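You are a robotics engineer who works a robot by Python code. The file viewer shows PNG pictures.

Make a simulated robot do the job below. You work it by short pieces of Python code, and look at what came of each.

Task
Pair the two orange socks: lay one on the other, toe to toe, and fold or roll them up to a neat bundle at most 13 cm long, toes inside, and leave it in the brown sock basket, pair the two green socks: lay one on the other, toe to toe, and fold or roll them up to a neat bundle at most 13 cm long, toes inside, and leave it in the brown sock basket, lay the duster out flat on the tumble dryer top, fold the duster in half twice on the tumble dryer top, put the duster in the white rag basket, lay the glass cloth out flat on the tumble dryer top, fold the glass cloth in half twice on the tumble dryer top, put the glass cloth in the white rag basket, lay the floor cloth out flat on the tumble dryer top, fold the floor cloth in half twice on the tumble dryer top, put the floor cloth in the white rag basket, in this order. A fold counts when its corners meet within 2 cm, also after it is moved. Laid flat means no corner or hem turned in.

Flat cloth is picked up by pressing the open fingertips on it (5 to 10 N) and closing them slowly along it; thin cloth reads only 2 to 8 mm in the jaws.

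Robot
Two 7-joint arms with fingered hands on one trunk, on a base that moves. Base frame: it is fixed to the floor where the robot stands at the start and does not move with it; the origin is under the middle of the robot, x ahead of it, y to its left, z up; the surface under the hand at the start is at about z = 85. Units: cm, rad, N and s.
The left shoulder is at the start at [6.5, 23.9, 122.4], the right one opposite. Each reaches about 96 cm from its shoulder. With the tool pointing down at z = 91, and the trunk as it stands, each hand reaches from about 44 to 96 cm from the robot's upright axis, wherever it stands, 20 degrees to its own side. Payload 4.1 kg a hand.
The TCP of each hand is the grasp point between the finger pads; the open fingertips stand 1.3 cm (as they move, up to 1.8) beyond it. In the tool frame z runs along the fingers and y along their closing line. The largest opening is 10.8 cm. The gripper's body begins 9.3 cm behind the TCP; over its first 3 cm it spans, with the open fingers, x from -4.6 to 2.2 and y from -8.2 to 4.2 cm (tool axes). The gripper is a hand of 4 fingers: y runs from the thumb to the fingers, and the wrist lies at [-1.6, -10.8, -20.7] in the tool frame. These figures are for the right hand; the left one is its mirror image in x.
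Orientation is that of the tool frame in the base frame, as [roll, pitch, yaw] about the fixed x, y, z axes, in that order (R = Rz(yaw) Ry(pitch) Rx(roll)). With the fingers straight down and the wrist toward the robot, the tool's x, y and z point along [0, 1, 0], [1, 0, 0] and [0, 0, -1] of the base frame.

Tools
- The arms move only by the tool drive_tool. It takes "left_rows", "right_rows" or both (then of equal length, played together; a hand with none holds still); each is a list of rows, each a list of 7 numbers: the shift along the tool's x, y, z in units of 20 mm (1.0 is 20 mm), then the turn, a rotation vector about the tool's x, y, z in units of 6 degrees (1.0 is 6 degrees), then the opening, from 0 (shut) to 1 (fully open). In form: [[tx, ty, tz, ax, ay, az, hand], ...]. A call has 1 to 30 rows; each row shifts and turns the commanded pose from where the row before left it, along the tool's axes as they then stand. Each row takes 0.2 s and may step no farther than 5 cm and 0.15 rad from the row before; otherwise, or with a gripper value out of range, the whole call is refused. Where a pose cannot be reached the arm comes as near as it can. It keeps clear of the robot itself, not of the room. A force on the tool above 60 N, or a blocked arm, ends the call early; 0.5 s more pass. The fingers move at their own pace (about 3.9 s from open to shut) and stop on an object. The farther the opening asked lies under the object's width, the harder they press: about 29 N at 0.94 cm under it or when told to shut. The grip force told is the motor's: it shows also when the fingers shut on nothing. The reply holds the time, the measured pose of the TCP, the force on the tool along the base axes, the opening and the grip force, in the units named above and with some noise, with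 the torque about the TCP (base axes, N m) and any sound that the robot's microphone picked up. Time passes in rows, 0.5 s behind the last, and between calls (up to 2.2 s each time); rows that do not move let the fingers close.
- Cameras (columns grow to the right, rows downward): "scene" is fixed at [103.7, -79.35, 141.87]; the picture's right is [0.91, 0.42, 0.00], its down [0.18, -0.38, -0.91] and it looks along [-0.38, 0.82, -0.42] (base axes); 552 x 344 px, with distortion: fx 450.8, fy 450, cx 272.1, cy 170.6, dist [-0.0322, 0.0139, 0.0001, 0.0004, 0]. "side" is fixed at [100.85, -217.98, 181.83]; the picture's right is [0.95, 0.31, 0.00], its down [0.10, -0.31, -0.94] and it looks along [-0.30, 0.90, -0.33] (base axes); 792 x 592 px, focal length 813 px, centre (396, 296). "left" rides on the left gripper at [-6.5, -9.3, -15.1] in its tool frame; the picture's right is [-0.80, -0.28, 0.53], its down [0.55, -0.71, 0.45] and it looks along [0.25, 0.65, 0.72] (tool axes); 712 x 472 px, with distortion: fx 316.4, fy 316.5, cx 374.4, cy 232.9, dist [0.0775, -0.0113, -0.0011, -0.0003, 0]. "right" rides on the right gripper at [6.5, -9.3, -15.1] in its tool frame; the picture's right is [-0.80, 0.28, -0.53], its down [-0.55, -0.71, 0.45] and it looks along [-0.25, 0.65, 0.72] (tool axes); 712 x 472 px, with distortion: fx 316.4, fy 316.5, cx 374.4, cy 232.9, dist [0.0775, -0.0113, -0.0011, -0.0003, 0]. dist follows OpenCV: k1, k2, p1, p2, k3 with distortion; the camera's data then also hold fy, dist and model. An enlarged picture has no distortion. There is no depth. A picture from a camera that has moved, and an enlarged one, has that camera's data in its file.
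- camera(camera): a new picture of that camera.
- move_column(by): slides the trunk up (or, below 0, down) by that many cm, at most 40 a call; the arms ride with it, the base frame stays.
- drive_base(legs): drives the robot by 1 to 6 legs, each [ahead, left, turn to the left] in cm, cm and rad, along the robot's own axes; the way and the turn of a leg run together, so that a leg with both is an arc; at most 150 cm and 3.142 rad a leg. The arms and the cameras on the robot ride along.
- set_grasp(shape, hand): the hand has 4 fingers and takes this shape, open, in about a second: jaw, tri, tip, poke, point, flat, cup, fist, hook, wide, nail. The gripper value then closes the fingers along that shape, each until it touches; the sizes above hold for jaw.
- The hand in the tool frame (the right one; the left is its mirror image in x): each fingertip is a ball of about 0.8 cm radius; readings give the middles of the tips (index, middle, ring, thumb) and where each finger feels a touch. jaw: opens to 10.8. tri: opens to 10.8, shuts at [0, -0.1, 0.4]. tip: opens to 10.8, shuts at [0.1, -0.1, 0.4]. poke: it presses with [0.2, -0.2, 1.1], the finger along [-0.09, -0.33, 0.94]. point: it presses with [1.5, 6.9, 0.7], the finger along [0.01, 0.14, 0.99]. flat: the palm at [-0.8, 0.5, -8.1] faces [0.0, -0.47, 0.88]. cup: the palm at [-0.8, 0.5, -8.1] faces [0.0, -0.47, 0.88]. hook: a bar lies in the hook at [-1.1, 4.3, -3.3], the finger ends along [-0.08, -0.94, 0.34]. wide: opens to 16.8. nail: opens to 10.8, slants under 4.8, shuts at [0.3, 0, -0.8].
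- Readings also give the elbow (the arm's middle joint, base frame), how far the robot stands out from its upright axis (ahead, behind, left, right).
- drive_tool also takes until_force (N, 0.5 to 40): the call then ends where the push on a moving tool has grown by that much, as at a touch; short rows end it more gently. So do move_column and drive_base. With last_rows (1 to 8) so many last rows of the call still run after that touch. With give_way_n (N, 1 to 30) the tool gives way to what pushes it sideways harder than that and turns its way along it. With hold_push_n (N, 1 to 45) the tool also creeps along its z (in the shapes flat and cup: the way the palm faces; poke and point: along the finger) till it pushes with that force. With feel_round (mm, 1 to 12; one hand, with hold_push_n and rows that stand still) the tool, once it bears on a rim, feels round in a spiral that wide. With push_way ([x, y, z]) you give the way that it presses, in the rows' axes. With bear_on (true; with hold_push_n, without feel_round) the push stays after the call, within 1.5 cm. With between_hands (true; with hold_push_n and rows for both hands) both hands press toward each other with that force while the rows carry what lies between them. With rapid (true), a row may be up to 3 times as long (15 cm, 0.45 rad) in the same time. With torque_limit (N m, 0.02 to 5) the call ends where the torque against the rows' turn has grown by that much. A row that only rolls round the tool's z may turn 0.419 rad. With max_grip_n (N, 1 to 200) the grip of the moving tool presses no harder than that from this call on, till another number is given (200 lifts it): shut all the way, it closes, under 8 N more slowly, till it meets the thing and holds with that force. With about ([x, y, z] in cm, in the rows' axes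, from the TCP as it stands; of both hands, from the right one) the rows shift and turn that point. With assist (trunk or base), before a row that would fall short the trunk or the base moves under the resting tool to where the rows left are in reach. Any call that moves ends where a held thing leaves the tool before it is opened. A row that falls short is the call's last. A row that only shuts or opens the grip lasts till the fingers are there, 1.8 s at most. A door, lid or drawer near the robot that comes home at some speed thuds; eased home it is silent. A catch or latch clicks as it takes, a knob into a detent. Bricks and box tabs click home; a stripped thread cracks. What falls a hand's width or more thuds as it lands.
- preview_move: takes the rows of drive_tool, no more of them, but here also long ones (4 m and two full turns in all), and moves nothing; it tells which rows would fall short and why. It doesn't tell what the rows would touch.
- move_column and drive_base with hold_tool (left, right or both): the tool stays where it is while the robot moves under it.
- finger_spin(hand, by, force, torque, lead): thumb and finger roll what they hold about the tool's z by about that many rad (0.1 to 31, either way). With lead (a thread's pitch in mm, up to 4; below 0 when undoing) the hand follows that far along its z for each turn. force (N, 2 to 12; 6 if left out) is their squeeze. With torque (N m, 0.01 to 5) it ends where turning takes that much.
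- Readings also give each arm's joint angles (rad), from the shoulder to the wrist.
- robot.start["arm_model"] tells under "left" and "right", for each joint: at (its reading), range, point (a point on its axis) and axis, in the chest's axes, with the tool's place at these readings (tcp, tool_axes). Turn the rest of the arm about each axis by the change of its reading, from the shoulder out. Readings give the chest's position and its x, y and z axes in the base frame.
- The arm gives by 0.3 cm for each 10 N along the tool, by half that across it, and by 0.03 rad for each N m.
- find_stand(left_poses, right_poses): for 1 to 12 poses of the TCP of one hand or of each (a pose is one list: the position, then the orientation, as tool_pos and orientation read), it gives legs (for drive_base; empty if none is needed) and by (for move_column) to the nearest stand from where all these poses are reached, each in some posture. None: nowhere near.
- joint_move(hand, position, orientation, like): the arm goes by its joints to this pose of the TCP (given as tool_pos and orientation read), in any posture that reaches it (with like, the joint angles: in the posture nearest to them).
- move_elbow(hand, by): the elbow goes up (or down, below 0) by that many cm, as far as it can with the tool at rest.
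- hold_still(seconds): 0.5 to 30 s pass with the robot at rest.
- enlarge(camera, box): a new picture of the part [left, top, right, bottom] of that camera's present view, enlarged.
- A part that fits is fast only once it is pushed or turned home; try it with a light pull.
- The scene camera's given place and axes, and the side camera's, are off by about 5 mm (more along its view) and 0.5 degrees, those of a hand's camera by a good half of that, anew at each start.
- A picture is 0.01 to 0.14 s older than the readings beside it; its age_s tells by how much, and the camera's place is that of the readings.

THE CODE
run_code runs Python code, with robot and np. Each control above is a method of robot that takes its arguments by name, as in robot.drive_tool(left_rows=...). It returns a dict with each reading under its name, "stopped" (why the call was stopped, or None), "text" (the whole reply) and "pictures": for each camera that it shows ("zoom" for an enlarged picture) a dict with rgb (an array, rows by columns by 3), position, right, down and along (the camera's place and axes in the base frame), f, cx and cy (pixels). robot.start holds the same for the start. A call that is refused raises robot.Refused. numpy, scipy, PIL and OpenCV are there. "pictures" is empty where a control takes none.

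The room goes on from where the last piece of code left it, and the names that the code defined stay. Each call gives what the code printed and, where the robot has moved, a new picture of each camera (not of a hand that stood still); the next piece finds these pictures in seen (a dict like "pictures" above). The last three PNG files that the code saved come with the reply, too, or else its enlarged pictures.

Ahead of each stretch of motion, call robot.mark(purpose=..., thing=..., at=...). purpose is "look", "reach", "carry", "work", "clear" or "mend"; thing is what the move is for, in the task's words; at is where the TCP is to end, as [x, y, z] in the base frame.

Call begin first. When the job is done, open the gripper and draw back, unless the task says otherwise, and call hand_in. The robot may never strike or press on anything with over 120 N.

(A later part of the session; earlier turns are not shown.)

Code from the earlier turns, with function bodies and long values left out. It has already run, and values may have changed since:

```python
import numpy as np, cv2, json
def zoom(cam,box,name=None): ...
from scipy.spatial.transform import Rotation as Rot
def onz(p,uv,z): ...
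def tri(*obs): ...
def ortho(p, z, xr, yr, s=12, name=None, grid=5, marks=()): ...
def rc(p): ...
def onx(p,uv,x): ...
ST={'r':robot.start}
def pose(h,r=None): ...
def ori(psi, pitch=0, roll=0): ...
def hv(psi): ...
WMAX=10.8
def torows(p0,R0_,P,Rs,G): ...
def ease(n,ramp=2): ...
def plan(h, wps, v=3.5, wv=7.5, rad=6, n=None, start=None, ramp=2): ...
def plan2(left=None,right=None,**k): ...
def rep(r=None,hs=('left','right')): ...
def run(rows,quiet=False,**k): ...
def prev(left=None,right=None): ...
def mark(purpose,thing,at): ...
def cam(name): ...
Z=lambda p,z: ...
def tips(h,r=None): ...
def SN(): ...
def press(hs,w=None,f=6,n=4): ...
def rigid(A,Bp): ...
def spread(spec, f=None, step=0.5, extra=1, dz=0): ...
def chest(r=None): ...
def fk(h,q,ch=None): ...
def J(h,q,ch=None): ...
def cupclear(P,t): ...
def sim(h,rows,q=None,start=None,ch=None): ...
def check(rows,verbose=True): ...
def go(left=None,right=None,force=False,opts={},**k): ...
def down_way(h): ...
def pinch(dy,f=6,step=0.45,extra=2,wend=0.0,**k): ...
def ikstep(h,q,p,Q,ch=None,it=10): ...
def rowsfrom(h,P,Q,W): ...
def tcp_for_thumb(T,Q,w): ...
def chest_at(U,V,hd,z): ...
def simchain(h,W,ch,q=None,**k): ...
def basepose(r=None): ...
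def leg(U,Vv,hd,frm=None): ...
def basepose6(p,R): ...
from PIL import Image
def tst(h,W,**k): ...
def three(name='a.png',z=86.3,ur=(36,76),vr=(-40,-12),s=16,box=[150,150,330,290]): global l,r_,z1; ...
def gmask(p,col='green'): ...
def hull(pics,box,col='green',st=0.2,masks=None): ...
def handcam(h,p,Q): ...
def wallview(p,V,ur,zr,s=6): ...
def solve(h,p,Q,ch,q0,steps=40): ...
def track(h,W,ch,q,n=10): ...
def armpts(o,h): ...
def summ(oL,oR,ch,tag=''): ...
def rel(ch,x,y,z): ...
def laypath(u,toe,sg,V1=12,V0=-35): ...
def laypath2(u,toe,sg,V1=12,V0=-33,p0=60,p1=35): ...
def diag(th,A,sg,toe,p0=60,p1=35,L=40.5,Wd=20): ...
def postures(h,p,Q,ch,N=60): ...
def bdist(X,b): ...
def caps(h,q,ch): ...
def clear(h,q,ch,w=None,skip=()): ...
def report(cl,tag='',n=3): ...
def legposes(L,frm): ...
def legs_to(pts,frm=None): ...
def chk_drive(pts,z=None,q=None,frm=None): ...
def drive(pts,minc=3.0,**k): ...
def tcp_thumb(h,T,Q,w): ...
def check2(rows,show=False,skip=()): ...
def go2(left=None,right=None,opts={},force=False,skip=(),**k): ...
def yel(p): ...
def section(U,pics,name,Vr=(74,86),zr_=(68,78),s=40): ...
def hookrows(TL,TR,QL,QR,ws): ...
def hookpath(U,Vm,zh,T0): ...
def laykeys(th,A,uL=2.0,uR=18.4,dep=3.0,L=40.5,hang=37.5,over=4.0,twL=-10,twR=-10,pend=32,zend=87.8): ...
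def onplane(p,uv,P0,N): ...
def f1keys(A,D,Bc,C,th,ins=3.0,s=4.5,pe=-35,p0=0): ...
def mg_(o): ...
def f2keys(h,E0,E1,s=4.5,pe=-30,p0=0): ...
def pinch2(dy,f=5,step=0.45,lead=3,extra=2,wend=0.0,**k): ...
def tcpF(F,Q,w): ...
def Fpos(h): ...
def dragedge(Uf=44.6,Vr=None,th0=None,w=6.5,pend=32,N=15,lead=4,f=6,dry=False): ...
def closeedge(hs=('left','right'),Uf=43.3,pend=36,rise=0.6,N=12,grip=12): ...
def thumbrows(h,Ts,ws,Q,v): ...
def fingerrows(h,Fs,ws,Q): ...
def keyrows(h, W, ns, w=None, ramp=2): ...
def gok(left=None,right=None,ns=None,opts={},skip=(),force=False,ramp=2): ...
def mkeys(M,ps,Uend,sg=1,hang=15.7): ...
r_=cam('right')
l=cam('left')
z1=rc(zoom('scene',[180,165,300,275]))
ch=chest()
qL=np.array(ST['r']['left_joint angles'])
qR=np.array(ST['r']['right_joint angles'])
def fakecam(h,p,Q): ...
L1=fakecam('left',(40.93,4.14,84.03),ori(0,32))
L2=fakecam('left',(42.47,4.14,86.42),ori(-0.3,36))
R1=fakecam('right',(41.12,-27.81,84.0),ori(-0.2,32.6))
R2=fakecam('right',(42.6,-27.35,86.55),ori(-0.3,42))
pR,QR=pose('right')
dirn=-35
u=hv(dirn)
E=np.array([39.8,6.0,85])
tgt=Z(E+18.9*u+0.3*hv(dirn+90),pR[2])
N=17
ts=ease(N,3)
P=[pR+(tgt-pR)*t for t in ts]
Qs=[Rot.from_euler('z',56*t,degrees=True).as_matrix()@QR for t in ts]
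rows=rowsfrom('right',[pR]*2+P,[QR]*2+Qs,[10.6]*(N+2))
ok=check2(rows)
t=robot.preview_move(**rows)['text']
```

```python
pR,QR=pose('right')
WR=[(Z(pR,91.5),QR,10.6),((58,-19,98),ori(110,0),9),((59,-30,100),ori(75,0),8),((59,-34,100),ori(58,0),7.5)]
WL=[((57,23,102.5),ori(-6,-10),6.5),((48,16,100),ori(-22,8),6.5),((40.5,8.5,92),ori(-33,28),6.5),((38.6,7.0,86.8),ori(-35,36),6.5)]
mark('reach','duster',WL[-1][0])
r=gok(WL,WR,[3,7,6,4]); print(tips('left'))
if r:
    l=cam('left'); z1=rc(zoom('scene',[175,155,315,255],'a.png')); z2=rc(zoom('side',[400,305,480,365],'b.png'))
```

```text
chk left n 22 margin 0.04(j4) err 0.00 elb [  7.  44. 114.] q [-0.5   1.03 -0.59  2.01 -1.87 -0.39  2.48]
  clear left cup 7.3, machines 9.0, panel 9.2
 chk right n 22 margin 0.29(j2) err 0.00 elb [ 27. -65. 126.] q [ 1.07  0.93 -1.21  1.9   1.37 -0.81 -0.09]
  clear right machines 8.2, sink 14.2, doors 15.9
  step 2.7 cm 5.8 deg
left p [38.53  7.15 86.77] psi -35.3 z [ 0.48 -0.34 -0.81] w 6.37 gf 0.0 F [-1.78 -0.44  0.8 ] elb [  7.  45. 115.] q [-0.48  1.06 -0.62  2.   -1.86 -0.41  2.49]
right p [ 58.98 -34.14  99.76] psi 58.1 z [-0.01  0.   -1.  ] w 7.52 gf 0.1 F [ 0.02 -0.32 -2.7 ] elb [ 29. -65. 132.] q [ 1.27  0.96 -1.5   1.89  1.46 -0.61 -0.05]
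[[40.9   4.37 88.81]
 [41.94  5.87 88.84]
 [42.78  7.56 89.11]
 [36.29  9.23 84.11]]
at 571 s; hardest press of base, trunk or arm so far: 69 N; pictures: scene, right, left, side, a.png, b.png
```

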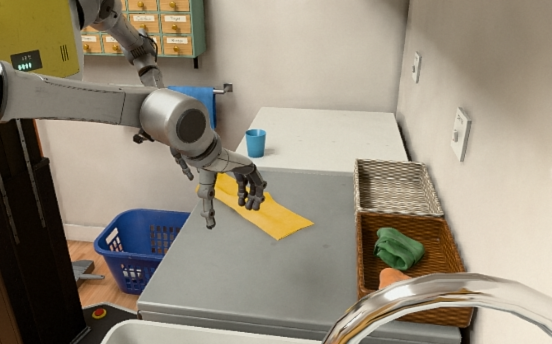

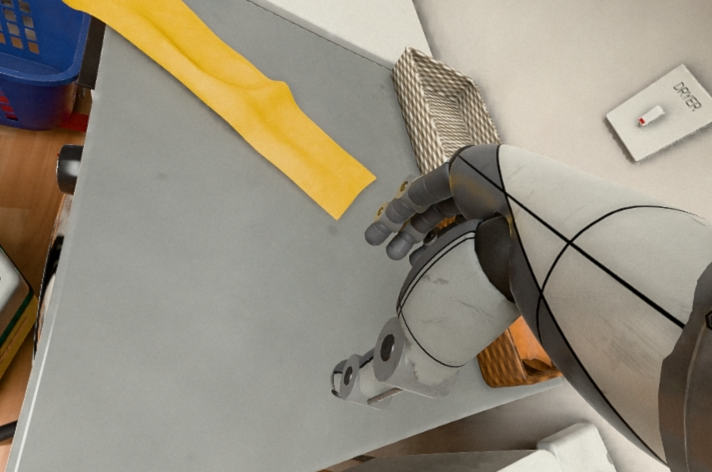

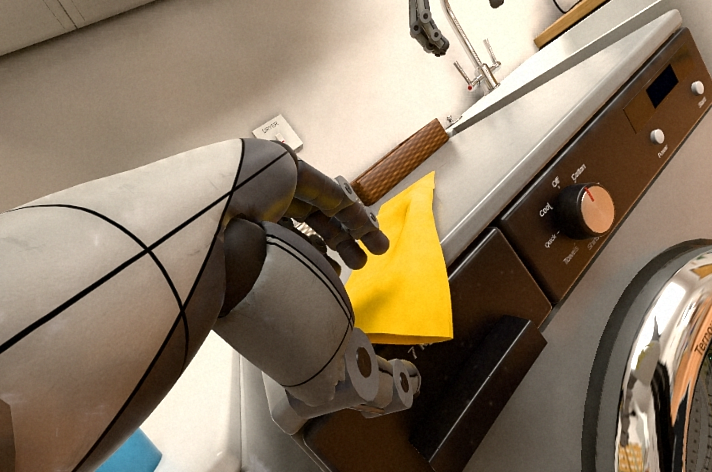

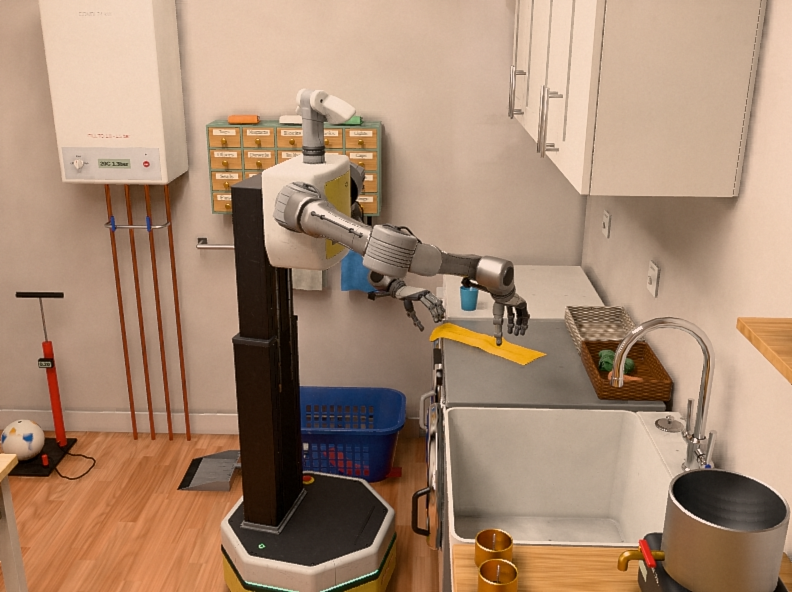

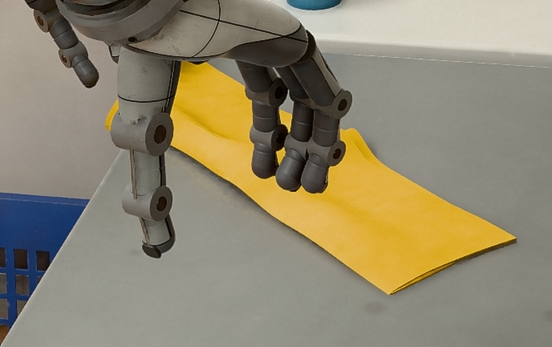

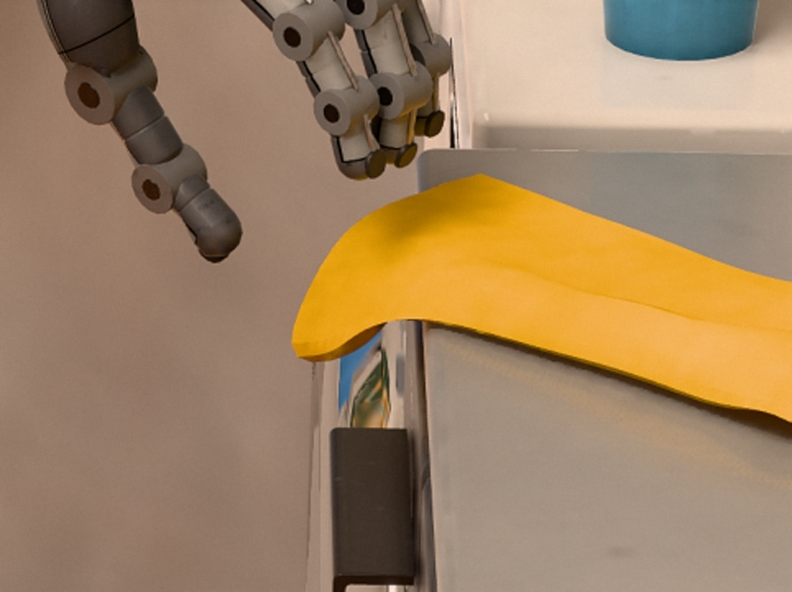

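```python
zl=rc(zoom('left',[340,290,480,380],'c.png'))
print('crease corner',tri((l,(452,338)),(z2,(293,347))),'free corner',onz(z2,(485,176),85.4))
r_=cam('right')
print('far end',onz(r_,(338,219),85.4),onz(r_,(376,179),85.4),onz(z1,(389,294),85.4),onz(z1,(516,238),85.4))
for uv in ((400,338),(370,335),(370,343)):
    print(uv,[onz(l,uv,z).round(1) for z in (83,84,85)])
ortho(r_,85.4,(38,80),(-26,14),17,'a.png',grid=2);
```

```text
crease corner (array([37.89,  5.56, 82.42]), [0.54, 0.54]) free corner [44.57 14.82 85.4 ]
far end [ 66.01 -19.99  85.4 ] [ 73.31 -12.38  85.4 ] [ 66.35 -20.93  85.4 ] [ 73.92 -12.83  85.4 ]
(400, 338) [array([40.3,  7.3, 83. ]), array([38.5,  7.6, 84. ]), array([36.7,  8. , 85. ])]
(370, 335) [array([44. ,  8.1, 83. ]), array([41.8,  8.4, 84. ]), array([39.7,  8.7, 85. ])]
(370, 343) [array([43.1,  8.6, 83. ]), array([41. ,  8.9, 84. ]), array([38.9,  9.1, 85. ])]
at 571 s; hardest press of base, trunk or arm so far: 69 N; pictures: c.png, a.png
```

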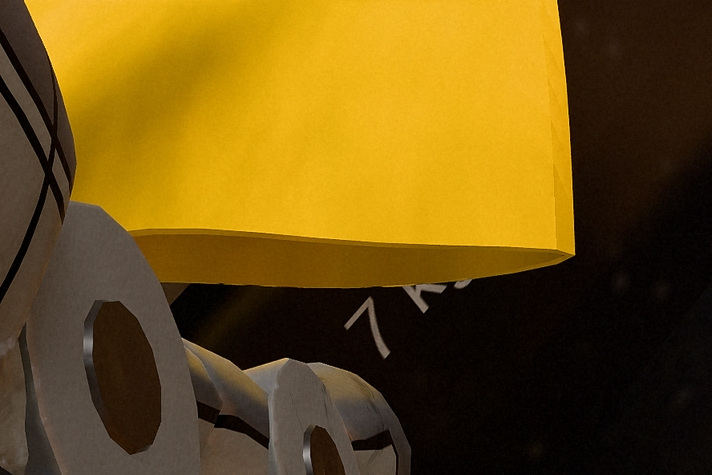

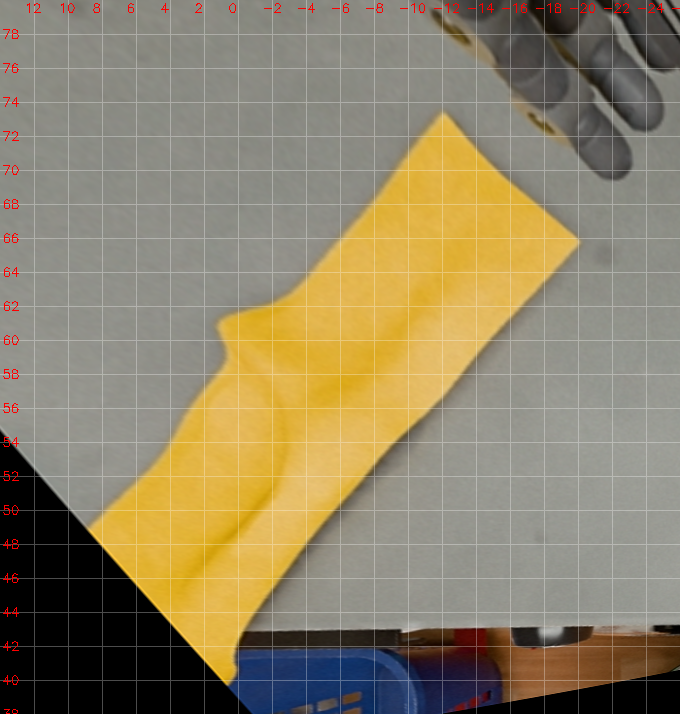

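```python
def scoop_sz(sE,rake=1.5,zf=85.87,w0=6.5):
    # (s, z, pitch, w) of the thumb; s=0 is where the thumb rises (U about 41.4); sE: least s of the fingers on the top
    def pw(T,F): dx,dz=F[0]-T[0],F[1]-T[1]; return (T[0],T[1],np.degrees(np.arctan2(dz,dx)),np.hypot(dx,dz)-1.6)
    L=[pw((-4.3,82.9),(sE-2.2,88.0)),pw((-3.9,81.6),(sE-1.6,86.9)),pw((-2.8,80.8),(sE-0.2,86.8)),pw((-1.5,80.6),(sE+rake-0.4,86.8)),pw((-0.7,80.4),(sE+rake,86.4)),pw((-0.4,80.2),(sE+rake,zf)),pw((-0.3,80.2),(sE+rake*.7,zf)),pw((-0.2,80.2),(sE+rake*.3,zf)),pw((-0.1,80.3),(sE,zf))]
    L+=[(-0.1,81.0,50,5.6),(-0.1,81.8,54,5.0),(0,82.6,56,4.4),(0.1,83.5,57,3.8),(0.2,84.4,56,3.1),(0.4,85.0,53,2.4),(0.6,85.5,50,1.8),(0.8,85.8,47,1.2),(0.9,85.9,44,0.6),(0.9,86,42,0),(0.9,86,42,0),(0.9,86,42,0)]
    return L
def scooprows(h,O,psi,L):
    u=hv(psi); Qs=[ori(psi,x[2]) for x in L]; ws=[x[3] for x in L]
    P=[Z(np.array(O)+u[:2]*x[0],x[1])+(x[3]/2+0.85)*q[:,1]-0.33*q[:,2] for x,q in zip(L,Qs)]
    return rowsfrom(h,P,Qs,ws),P
u=hv(-41); O=np.array([40.7,8.1])+0.9*u[:2]
L=scoop_sz(5.2); print(np.round(L,1)[:10].tolist())
rows,P=scooprows('left',O,-41,L); ok=check2(rows); t=robot.preview_move(**rows)['text']; print(t[:60],np.abs(np.array(rows['left_rows'])).max(0))
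```

```text
[[-4.3, 82.9, 34.9, 7.3], [-3.9, 81.6, 35.2, 7.6], [-2.8, 80.8, 37.6, 8.2], [-1.5, 80.6, 38.5, 8.4], [-0.7, 80.4, 39.0, 7.9], [-0.4, 80.2, 38.6, 7.5], [-0.3, 80.2, 40.9, 7.1], [-0.2, 80.2, 44.1, 6.5], [-0.1, 80.3, 46.4, 6.1], [-0.1, 81.0, 50.0, 5.6]]
 chk left n 21 margin 0.02(j7) err 0.00 elb [ 15.  45. 116.] q [-0.26  1.16 -0.77  1.9  -2.06 -0.53  2.8 ]
  clear left machines 2.7, panel 3.2, doors 7.7
every row is in reach
left fingertips at the last pose, as n [1.01 0.48 0.81 0.67 0.59 0.77 0.77]
at 571 s; hardest press of base, trunk or arm so far: 69 N; pictures: scene, side
```

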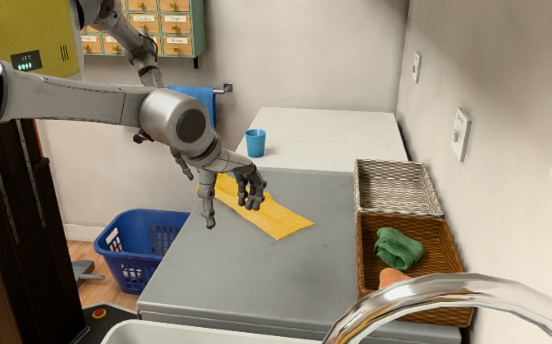

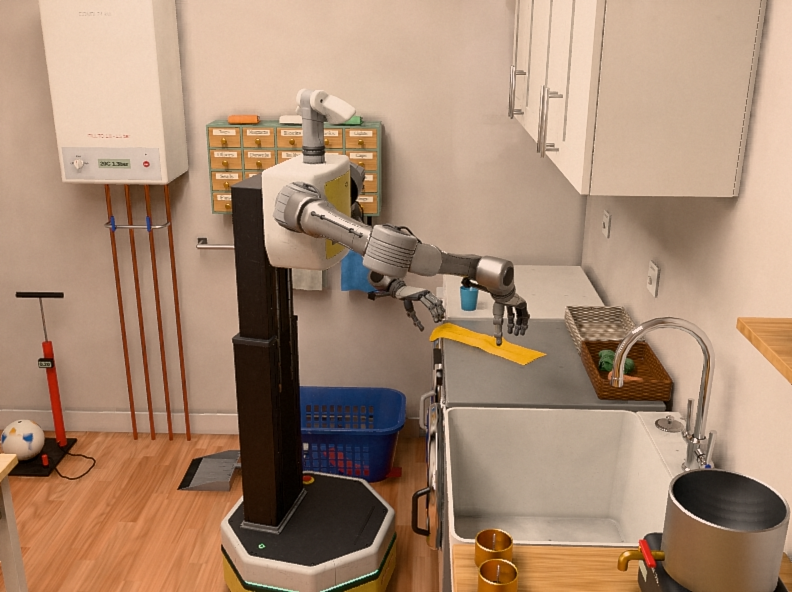

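```python
Ef=np.array([69.65,-16.2,85])-5*u; P0=P[-1]
FK=[(Z(P0-2.5*u,90.5),ori(-41,33)),(Z(Ef-27*u,95.5),ori(-41,12)),(Z(Ef-18*u,98),ori(-41,-14)),(Z(Ef-9*u,94.5),ori(-41,-32)),(Z(Ef-3.5*u,88.5),ori(-41,-40)),(Z(Ef+2*u,89),ori(-41,-40))]
qL=np.array(ST['r']['left_joint angles']); o=sim('left',rows['left_rows']); print([x[0] for x in o[::4]])
o2=track('left',FK,chest(),o[-1][0],n=6); print('%.1f %.2f j%d'%mg_(o2)); [print(x[0],x[1][3].round(0)) for x in o2[5::6]]
Ps=P[::2]+[k[0] for k in FK]; Qs=[ori(-41,x[2]) for x in L[::2]]+[k[1] for k in FK]
print(robot.preview_move(**rowsfrom('left',Ps,Qs,[0]*len(Ps)))['text'][:500])
```

```text
[array([-0.32,  1.18, -0.72,  1.94, -1.98, -0.41,  2.73]), array([-0.22,  1.09, -0.78,  1.83, -2.07, -0.45,  2.8 ]), array([-0.19,  1.07, -0.84,  1.75, -2.19, -0.65,  2.91]), array([-0.21,  1.06, -0.84,  1.71, -2.29, -0.87,  2.98]), array([-0.24,  1.14, -0.8 ,  1.86, -2.13, -0.64,  2.87]), array([-0.26,  1.16, -0.77,  1.9 , -2.06, -0.53,  2.8 ])]
0.0 0.05 j4
[-0.4   1.25 -0.61  2.07 -1.79 -0.34  2.57] [ 12.  47. 120.]
[ 0.23  1.43 -1.19  2.42 -0.3  -0.66  1.41] [ 26.  46. 125.]
[ 0.98  1.22 -1.42  2.36  0.78 -1.06  1.04] [ 42.  36. 129.]
[ 1.19  0.88 -1.47  1.88  1.26 -1.21  0.8 ] [ 50.  24. 128.]
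[ 1.2   0.61 -1.51  1.43  1.4  -1.25  0.59] [ 51.  14. 124.]
[ 1.25  0.46 -1.48  1.14  1.46 -1.27  0.44] [ 51.   8. 124.]
every row is in reach
left fingertips at the last pose, as now bent (base frame): [[70.9, 2.4, 86.1], [71.7, 4.1, 86.1], [72.7, 5.7, 86.4], [66.0, 6.2, 91.3]]
at 571 s; hardest press of base, trunk or arm so far: 69 N; pictures: scene, side
```

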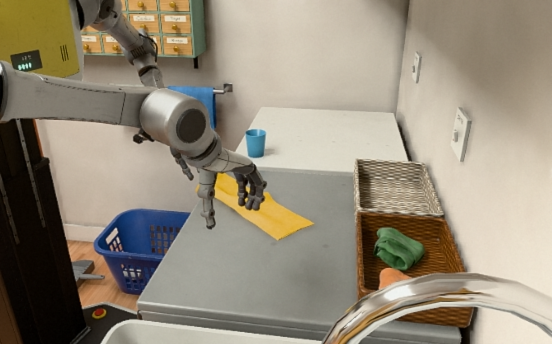

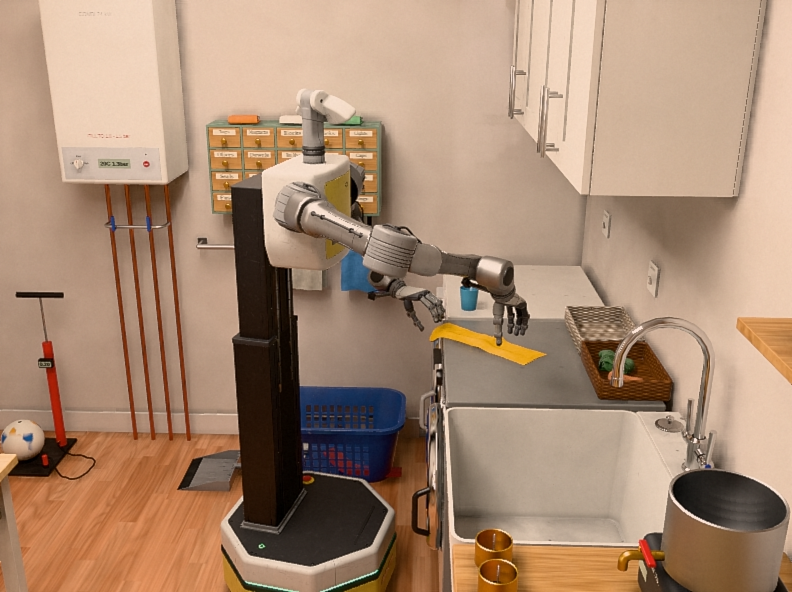

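```python
rows,P=scooprows('left',O,-38,L); t=robot.preview_move(**rows)['text']; print(t[:40])
if 'every row' in t:
    mark('reach','duster',P[-1]); r=run(rows,max_grip_n=12); print(tips('left'))
    z2=rc(zoom('side',[400,305,480,365],'b.png')); zl=rc(zoom('left',[310,230,490,380],'c.png')); r_=cam('right'); ortho(r_,85.4,(38,80),(-26,14),17,'a.png',grid=2);
```

```text
every row is in reach
left fingertips at
left p [42.47  6.74 86.77] psi -37.6 z [ 0.53 -0.42 -0.74] w 0.0 gf 11.2 F [-0.74 -2.28  2.6 ] elb [ 14.  45. 115.] q [-0.28  1.13 -0.77  1.9  -1.97 -0.56  2.71]
[[42.29  5.65 86.67]
 [43.58  7.09 86.78]
 [44.13  8.94 86.74]
 [41.94  7.08 85.55]]
at 576 s; hardest press of base, trunk or arm so far: 69 N; pictures: scene, left, side, b.png, c.png, a.png
```

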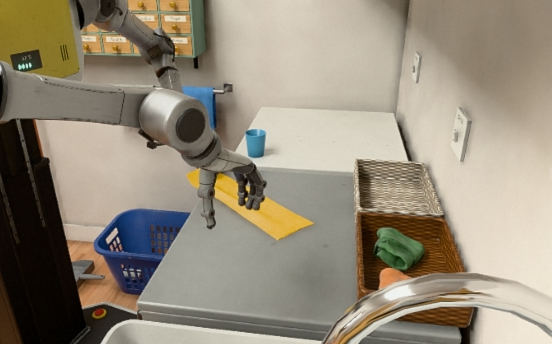

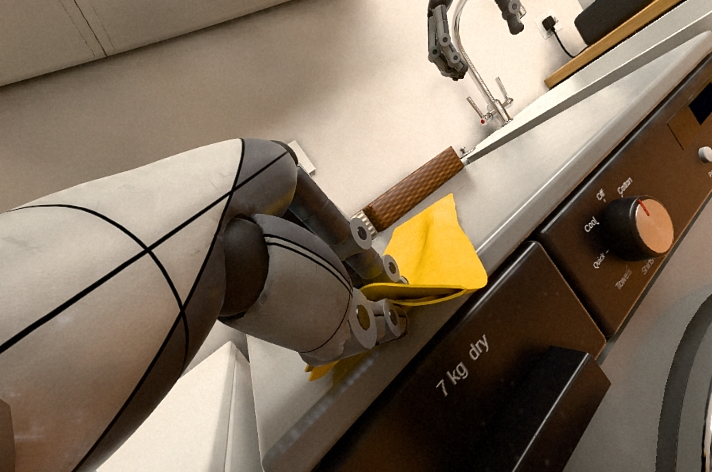

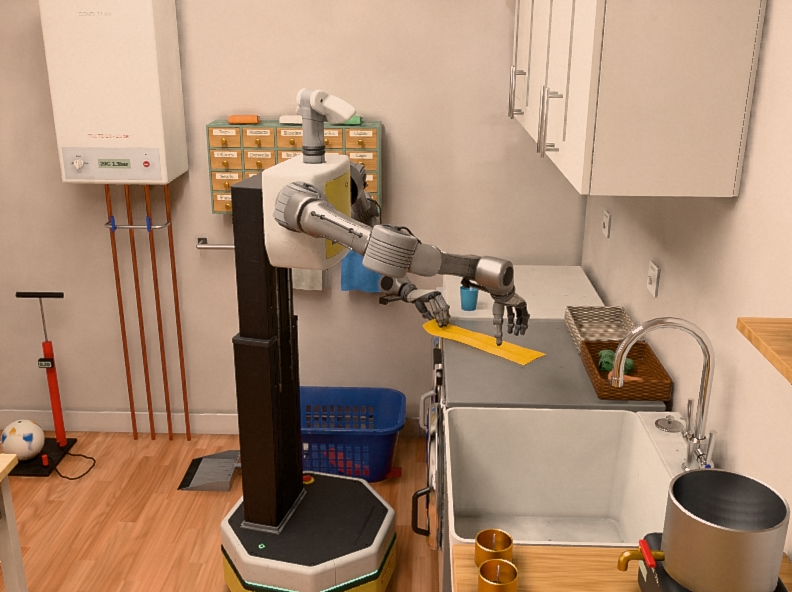

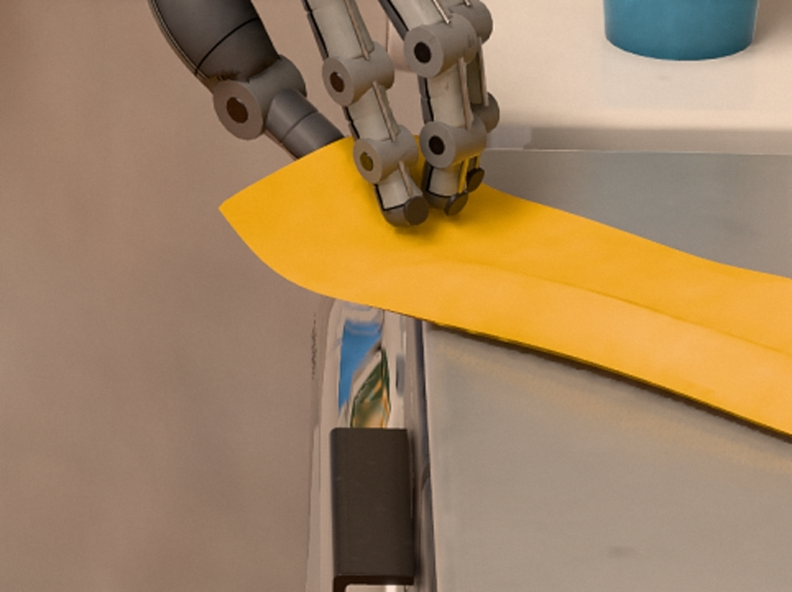

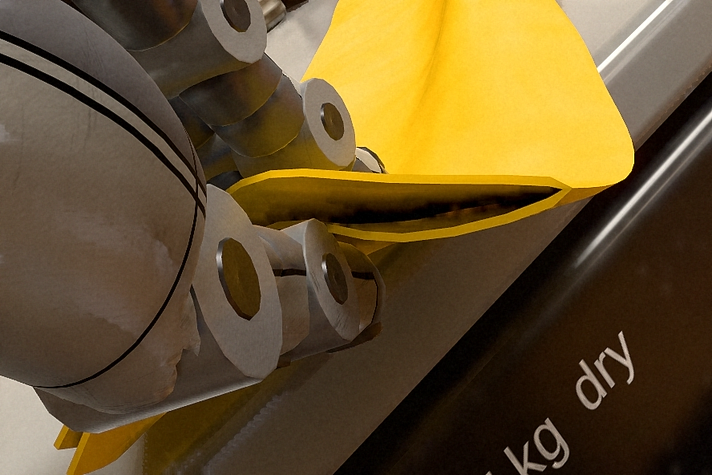

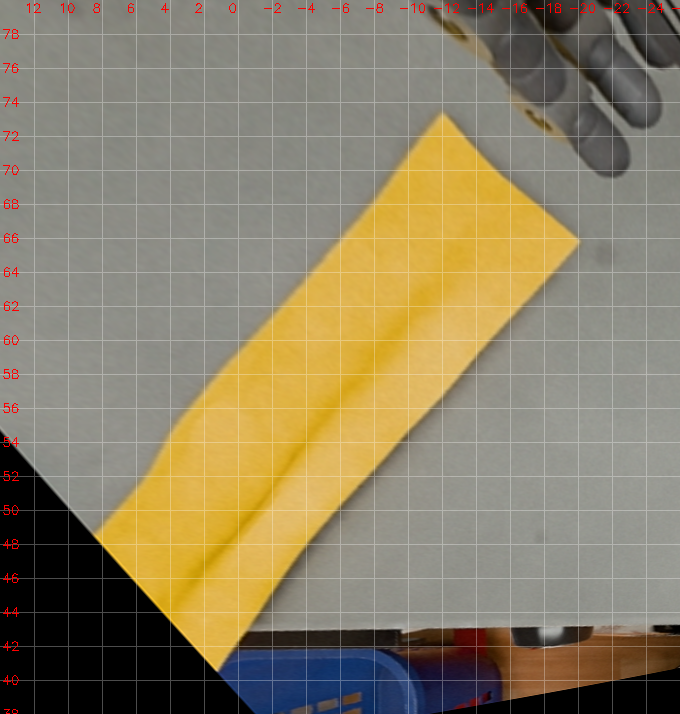

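```python
u=hv(-40); Ef=np.array([69.65,-16.2,85]); Fd=Ef-19.65*u; ps=-38
FK=[(Z(Fd-14.2*u,91.8),ori(ps,30)),(Z(Fd-8.5*u,97.3),ori(ps,8)),(Z(Fd-0.5*u,99),ori(ps,-14)),(Z(Fd+8.5*u,96),ori(ps,-31)),(Z(Fd+14.2*u,89.6),ori(ps,-40))]
mark('work','duster',FK[-1][0])
r=gok(FK,None,[4,5,5,5,5])
if r:
    l=cam('left'); r_=cam('right'); Image.fromarray(np.hstack([ortho(p,85.4,(46,78),(-26,8),19,grid=2,marks=tips('left')) for p in (l,r_)])).save('a.png')
    z2=rc(zoom('side',[460,315,560,385],'b.png'))
```

```text
chk left n 26 margin 0.02(j4) err 0.00 elb [ 51.  12. 123.] q [ 1.2   0.54 -1.42  1.32  1.39 -1.32  0.58]
  clear left machines 6.6, panel 7.8, baskets 9.3
  step 2.0 cm 4.4 deg
left p [ 65.4  -12.78  89.5 ] psi -37.8 z [-0.5   0.4  -0.77] w 0.0 gf 11.7 F [0.06 2.06 1.1 ] elb [ 51.  12. 123.] q [ 1.19  0.55 -1.42  1.34  1.38 -1.32  0.59]
at 583 s; hardest press of base, trunk or arm so far: 69 N; pictures: scene, left, side, a.png, b.png
```

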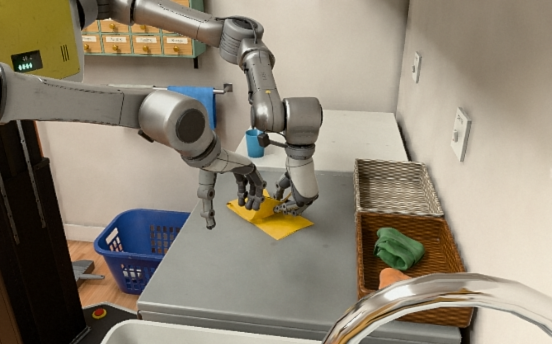

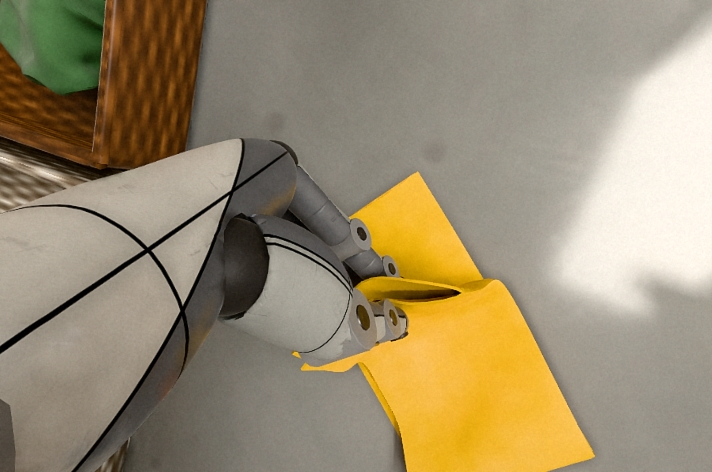

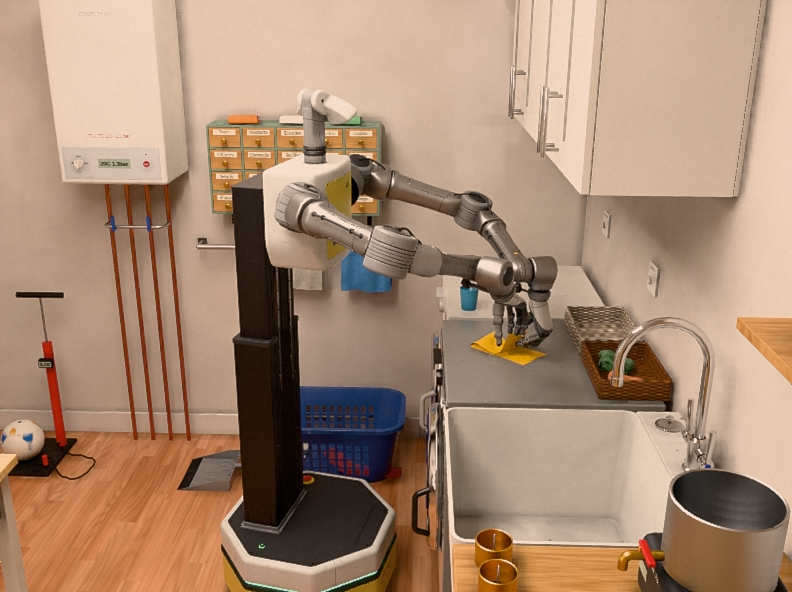

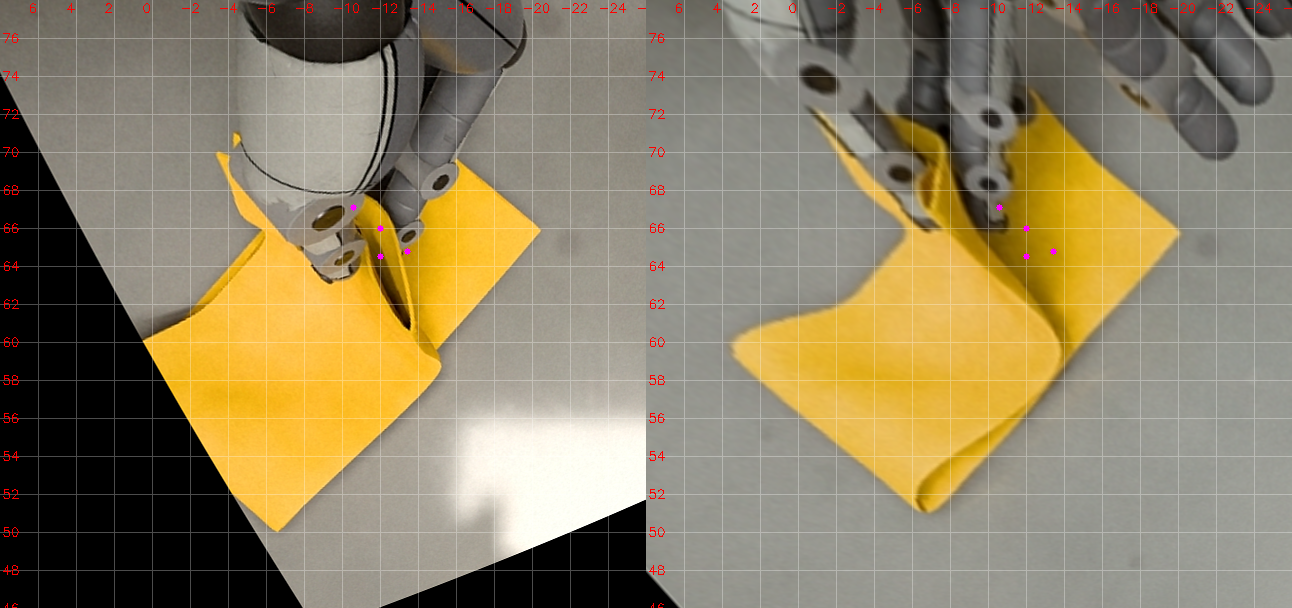

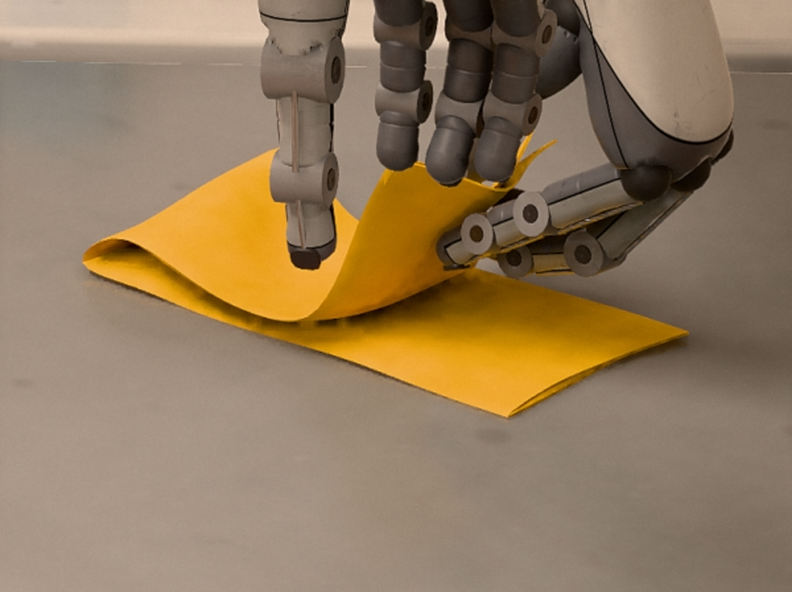

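```python
def releaserows(h,u,pull,out,zf,p1=None,wmax=3.0,side=0.0,up=7):
    p,Q=pose(h); F=p+0.8*Q[:,1]+0.4*Q[:,2]; ps=np.degrees(np.arctan2(Q[1,1],Q[0,1])); p0=np.degrees(np.arcsin(Q[2,1])); p1=p0 if p1 is None else p1
    nn=np.array([-u[1],u[0],0]); G=F+u*pull+nn*side
    Fs=[Z(F+(G-F)*t,F[2]+(zf-F[2])*t) for t in (0.3,0.7,1)]+[Z(G+u*out*t,zf+z) for t,z in ((0.02,0),(0.07,0),(0.2,0),(0.38,0),(0.58,0),(0.8,0.1),(1,0.5),(1.12,1.8),(1.15,up*.55),(1.12,up*.87),(1.1,up))]
    ws=[0,0,0,1.3,1.7,2.2,2.6]+[wmax]*7
    Qs=[ori(ps,p0+(p1-p0)*t) for t in (0,0,0,0,0,0.05,0.15,0.3,0.5,0.7,0.85,0.95,1,1)]
    return fingerrows(h,Fs,ws,Qs)
rows,P=releaserows('left',u,1.6,5.4,87.45,p1=-28,wmax=2.8)
ok=check2(rows); t=robot.preview_move(**rows)['text']; print(t[:300])
if ok and 'every row' in t:
    mark('clear','duster',P[-1]); r=run(rows)
    l=cam('left'); r_=cam('right'); Image.fromarray(np.hstack([ortho(p,85.7,(46,78),(-26,8),19,grid=2) for p in (l,r_)])).save('a.png')
    z2=rc(zoom('side',[460,315,560,385],'b.png'))
```

```text
chk left n 14 margin 0.69(j6) err 0.00 elb [ 52.  12. 126.] q [ 1.26  0.58 -1.36  1.38  1.3  -1.24  0.63]
  clear left baskets 7.1, machines 7.7, cupboard 14.7
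every row is in reach
left fingertips at the last pose, as now bent (base frame): [[71.7, 1.8, 95.2], [72.5, 3.5, 95.1], [73.1, 5.3, 95.8], [70.8, 3.2, 96.0]]
left p [ 70.09 -16.81  95.8 ] psi -38.0 z [-0.37  0.29 -0.88] w 2.74 gf 0.1 F [-0.97  1.72 -2.  ] elb [ 52.  12. 126.] q [ 1.26  0.58 -1.36  1.37  1.31 -1.24  0.62]
at 586 s; hardest press of base, trunk or arm so far: 69 N; pictures: scene, left, side, a.png, b.png
```

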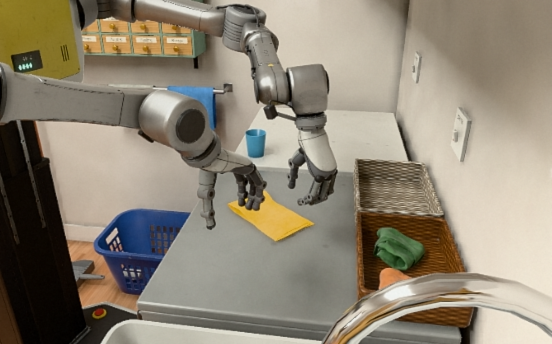

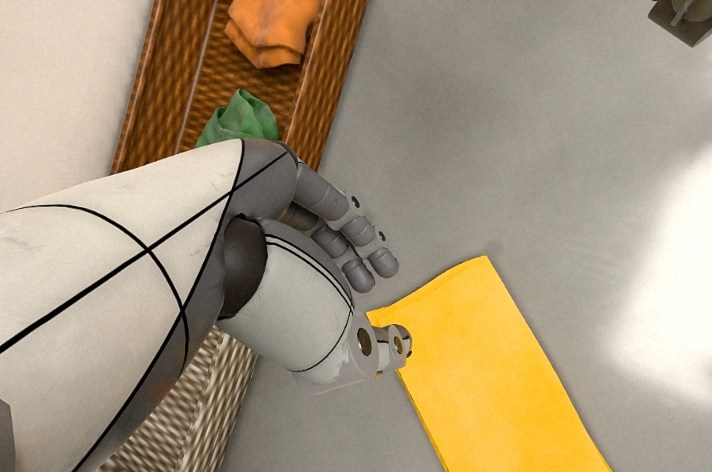

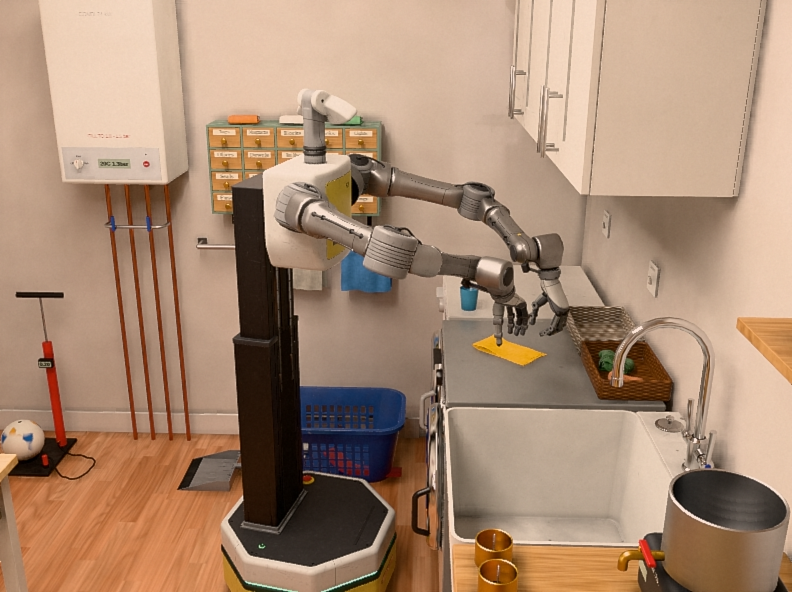

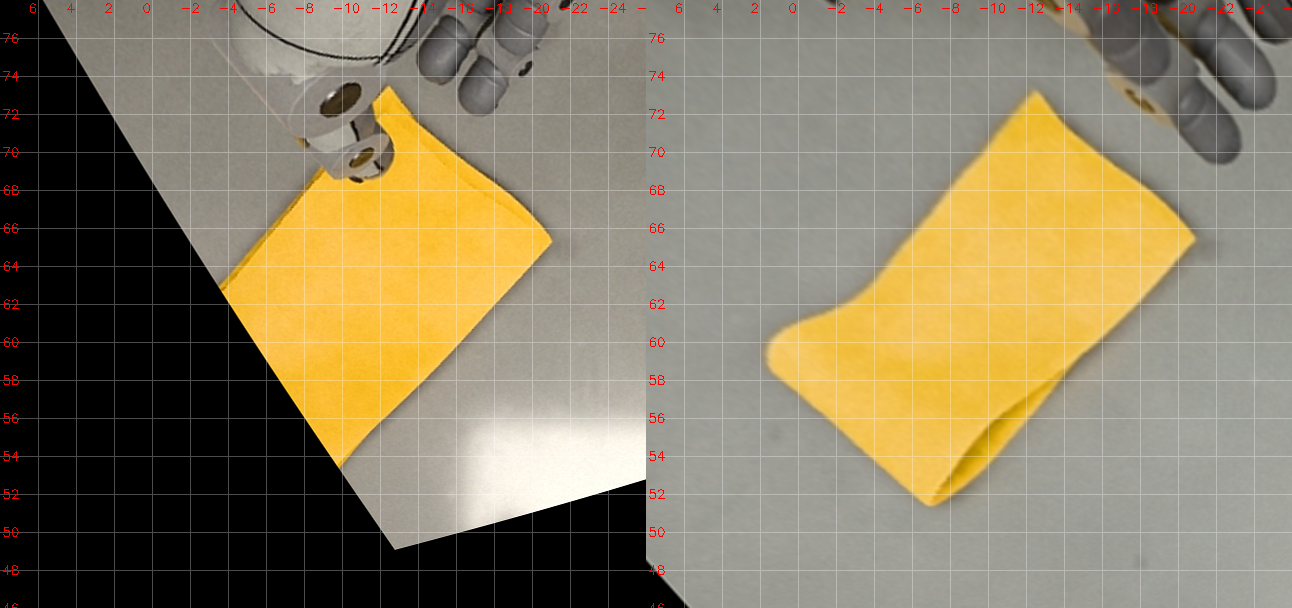

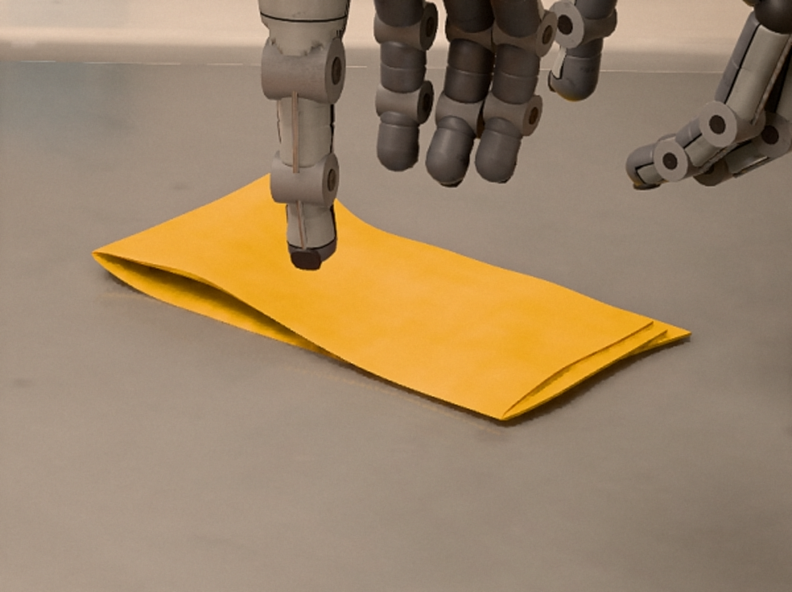

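```python
z1=rc(zoom('scene',[265,205,325,245],'a.png')); z2=rc(zoom('side',[520,340,560,370],'b.png')); z3=rc(zoom('right',[320,160,400,230],'c.png'))
```

```text
at 586 s; hardest press of base, trunk or arm so far: 69 N; pictures: a.png, b.png, c.png
```

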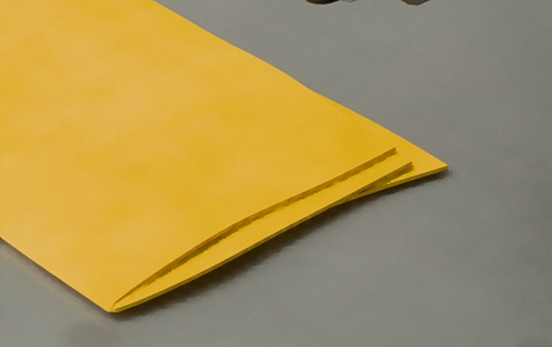

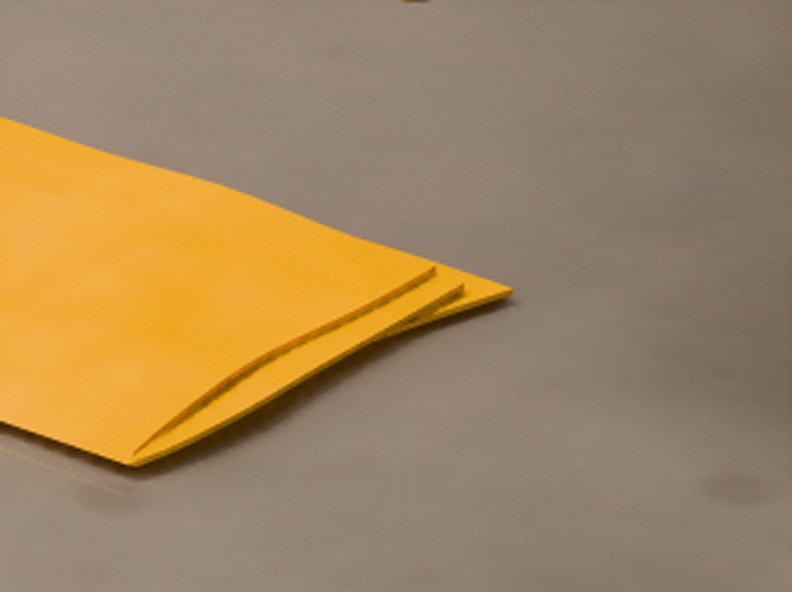

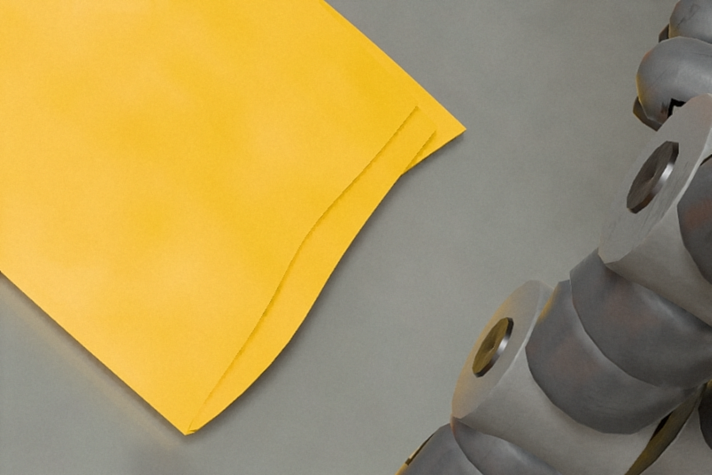

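```python
c0=tri((z1,(448,167)),(z3,(466,129)));c1=tri((z1,(412,164)),(z3,(437,130)));c2=tri((z1,(396,150)),(z3,(418,106)))
print(c0,c1,c2,np.linalg.norm(c0[0]-c2[0]),np.linalg.norm(c0[0]-c1[0]))
print([onz(z3,a,z).round(2) for a,z in (((466,129),85.45),((437,130),85.75),((418,106),86.1))],[onz(z1,a,z).round(2) for a,z in (((448,167),85.45),((412,164),85.75),((396,150),86.1))])
```

```text
(array([ 74.02, -11.84,  84.75]), [0.07, 0.07]) (array([ 73.04, -12.23,  84.98]), [0.05, 0.05]) (array([ 72.56, -11.81,  85.12]), [0.05, 0.05]) 1.5082030157205144 1.0779987264252913
[array([ 73.5 , -12.38,  85.45]), array([ 72.46, -12.85,  85.75]), array([ 71.82, -12.64,  86.1 ])] [array([ 74.05, -13.09,  85.45]), array([ 73.1 , -13.58,  85.75]), array([ 72.65, -13.5 ,  86.1 ])]
at 586 s; hardest press of base, trunk or arm so far: 69 N; pictures: none, as the robot has not moved
```

```python
u=hv(-41); n=hv(49); Q=ori(-38,20); w=2.8
def tcpT(T,Q,w,h): return np.array(T,float)+(w/2+0.85)*Q[:,1]-0.33*Q[:,2]+(0.045*w if h=='right' else -0.045*w)*Q[:,0]
T0=np.array([63.1,-18.95,86.05])-1.35*n; T1=T0+1.55*n+0.45*u
W=[(tcpT(Z(T0+1.5*u,91.5),ori(-38,2),w,'left'),ori(-38,2)),(tcpT(Z(T0,87.5),Q,w,'left'),Q),(tcpT(T0,Q,w,'left'),Q)]
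rows=keyrows('left',W,[5,4,2]); p0=W[-1][0]
rows['left_rows']+=torows(p0,Q,[tcpT(T0+(T1-T0)*t,Q,w,'left') for t in (0.15,0.35,0.55,0.75,0.92,1)],[Q]*6,[w/WMAX]*6)
ok=check2(rows); t=robot.preview_move(**rows)['text']; print(t[:40])
if ok and 'every row' in t:
    mark('work','duster',tcpT(T1,Q,w,'left')); r=run(rows); print(tips('left'),T1)
    z1=rc(zoom('scene',[265,205,325,245],'a.png')); z2=rc(zoom('side',[520,340,560,370],'b.png')); z3=rc(zoom('right',[320,160,400,230],'c.png'))
```

```text
chk left n 19 margin 0.74(j4) err 0.00 elb [ 41.  23. 109.] q [ 0.69  0.65 -1.3   1.67 -0.18 -0.73  1.37]
  clear left machines 7.4, cup 8.4, baskets 12.5
every row is in reach
left fingertips at
left p [ 65.05 -20.39  87.15] psi -37.7 z [ 0.27 -0.21 -0.94] w 2.74 gf 0.1 F [-0.51 -1.83  1.1 ] elb [ 41.  23. 109.] q [ 0.67  0.64 -1.28  1.67 -0.18 -0.73  1.34]
[[ 66.11 -22.43  87.5 ]
 [ 67.43 -20.91  87.52]
 [ 68.41 -19.49  87.97]
 [ 63.51 -19.16  86.11]] [ 63.57 -19.09  86.05]
at 590 s; hardest press of base, trunk or arm so far: 69 N; pictures: scene, left, side, a.png, b.png, c.png
```

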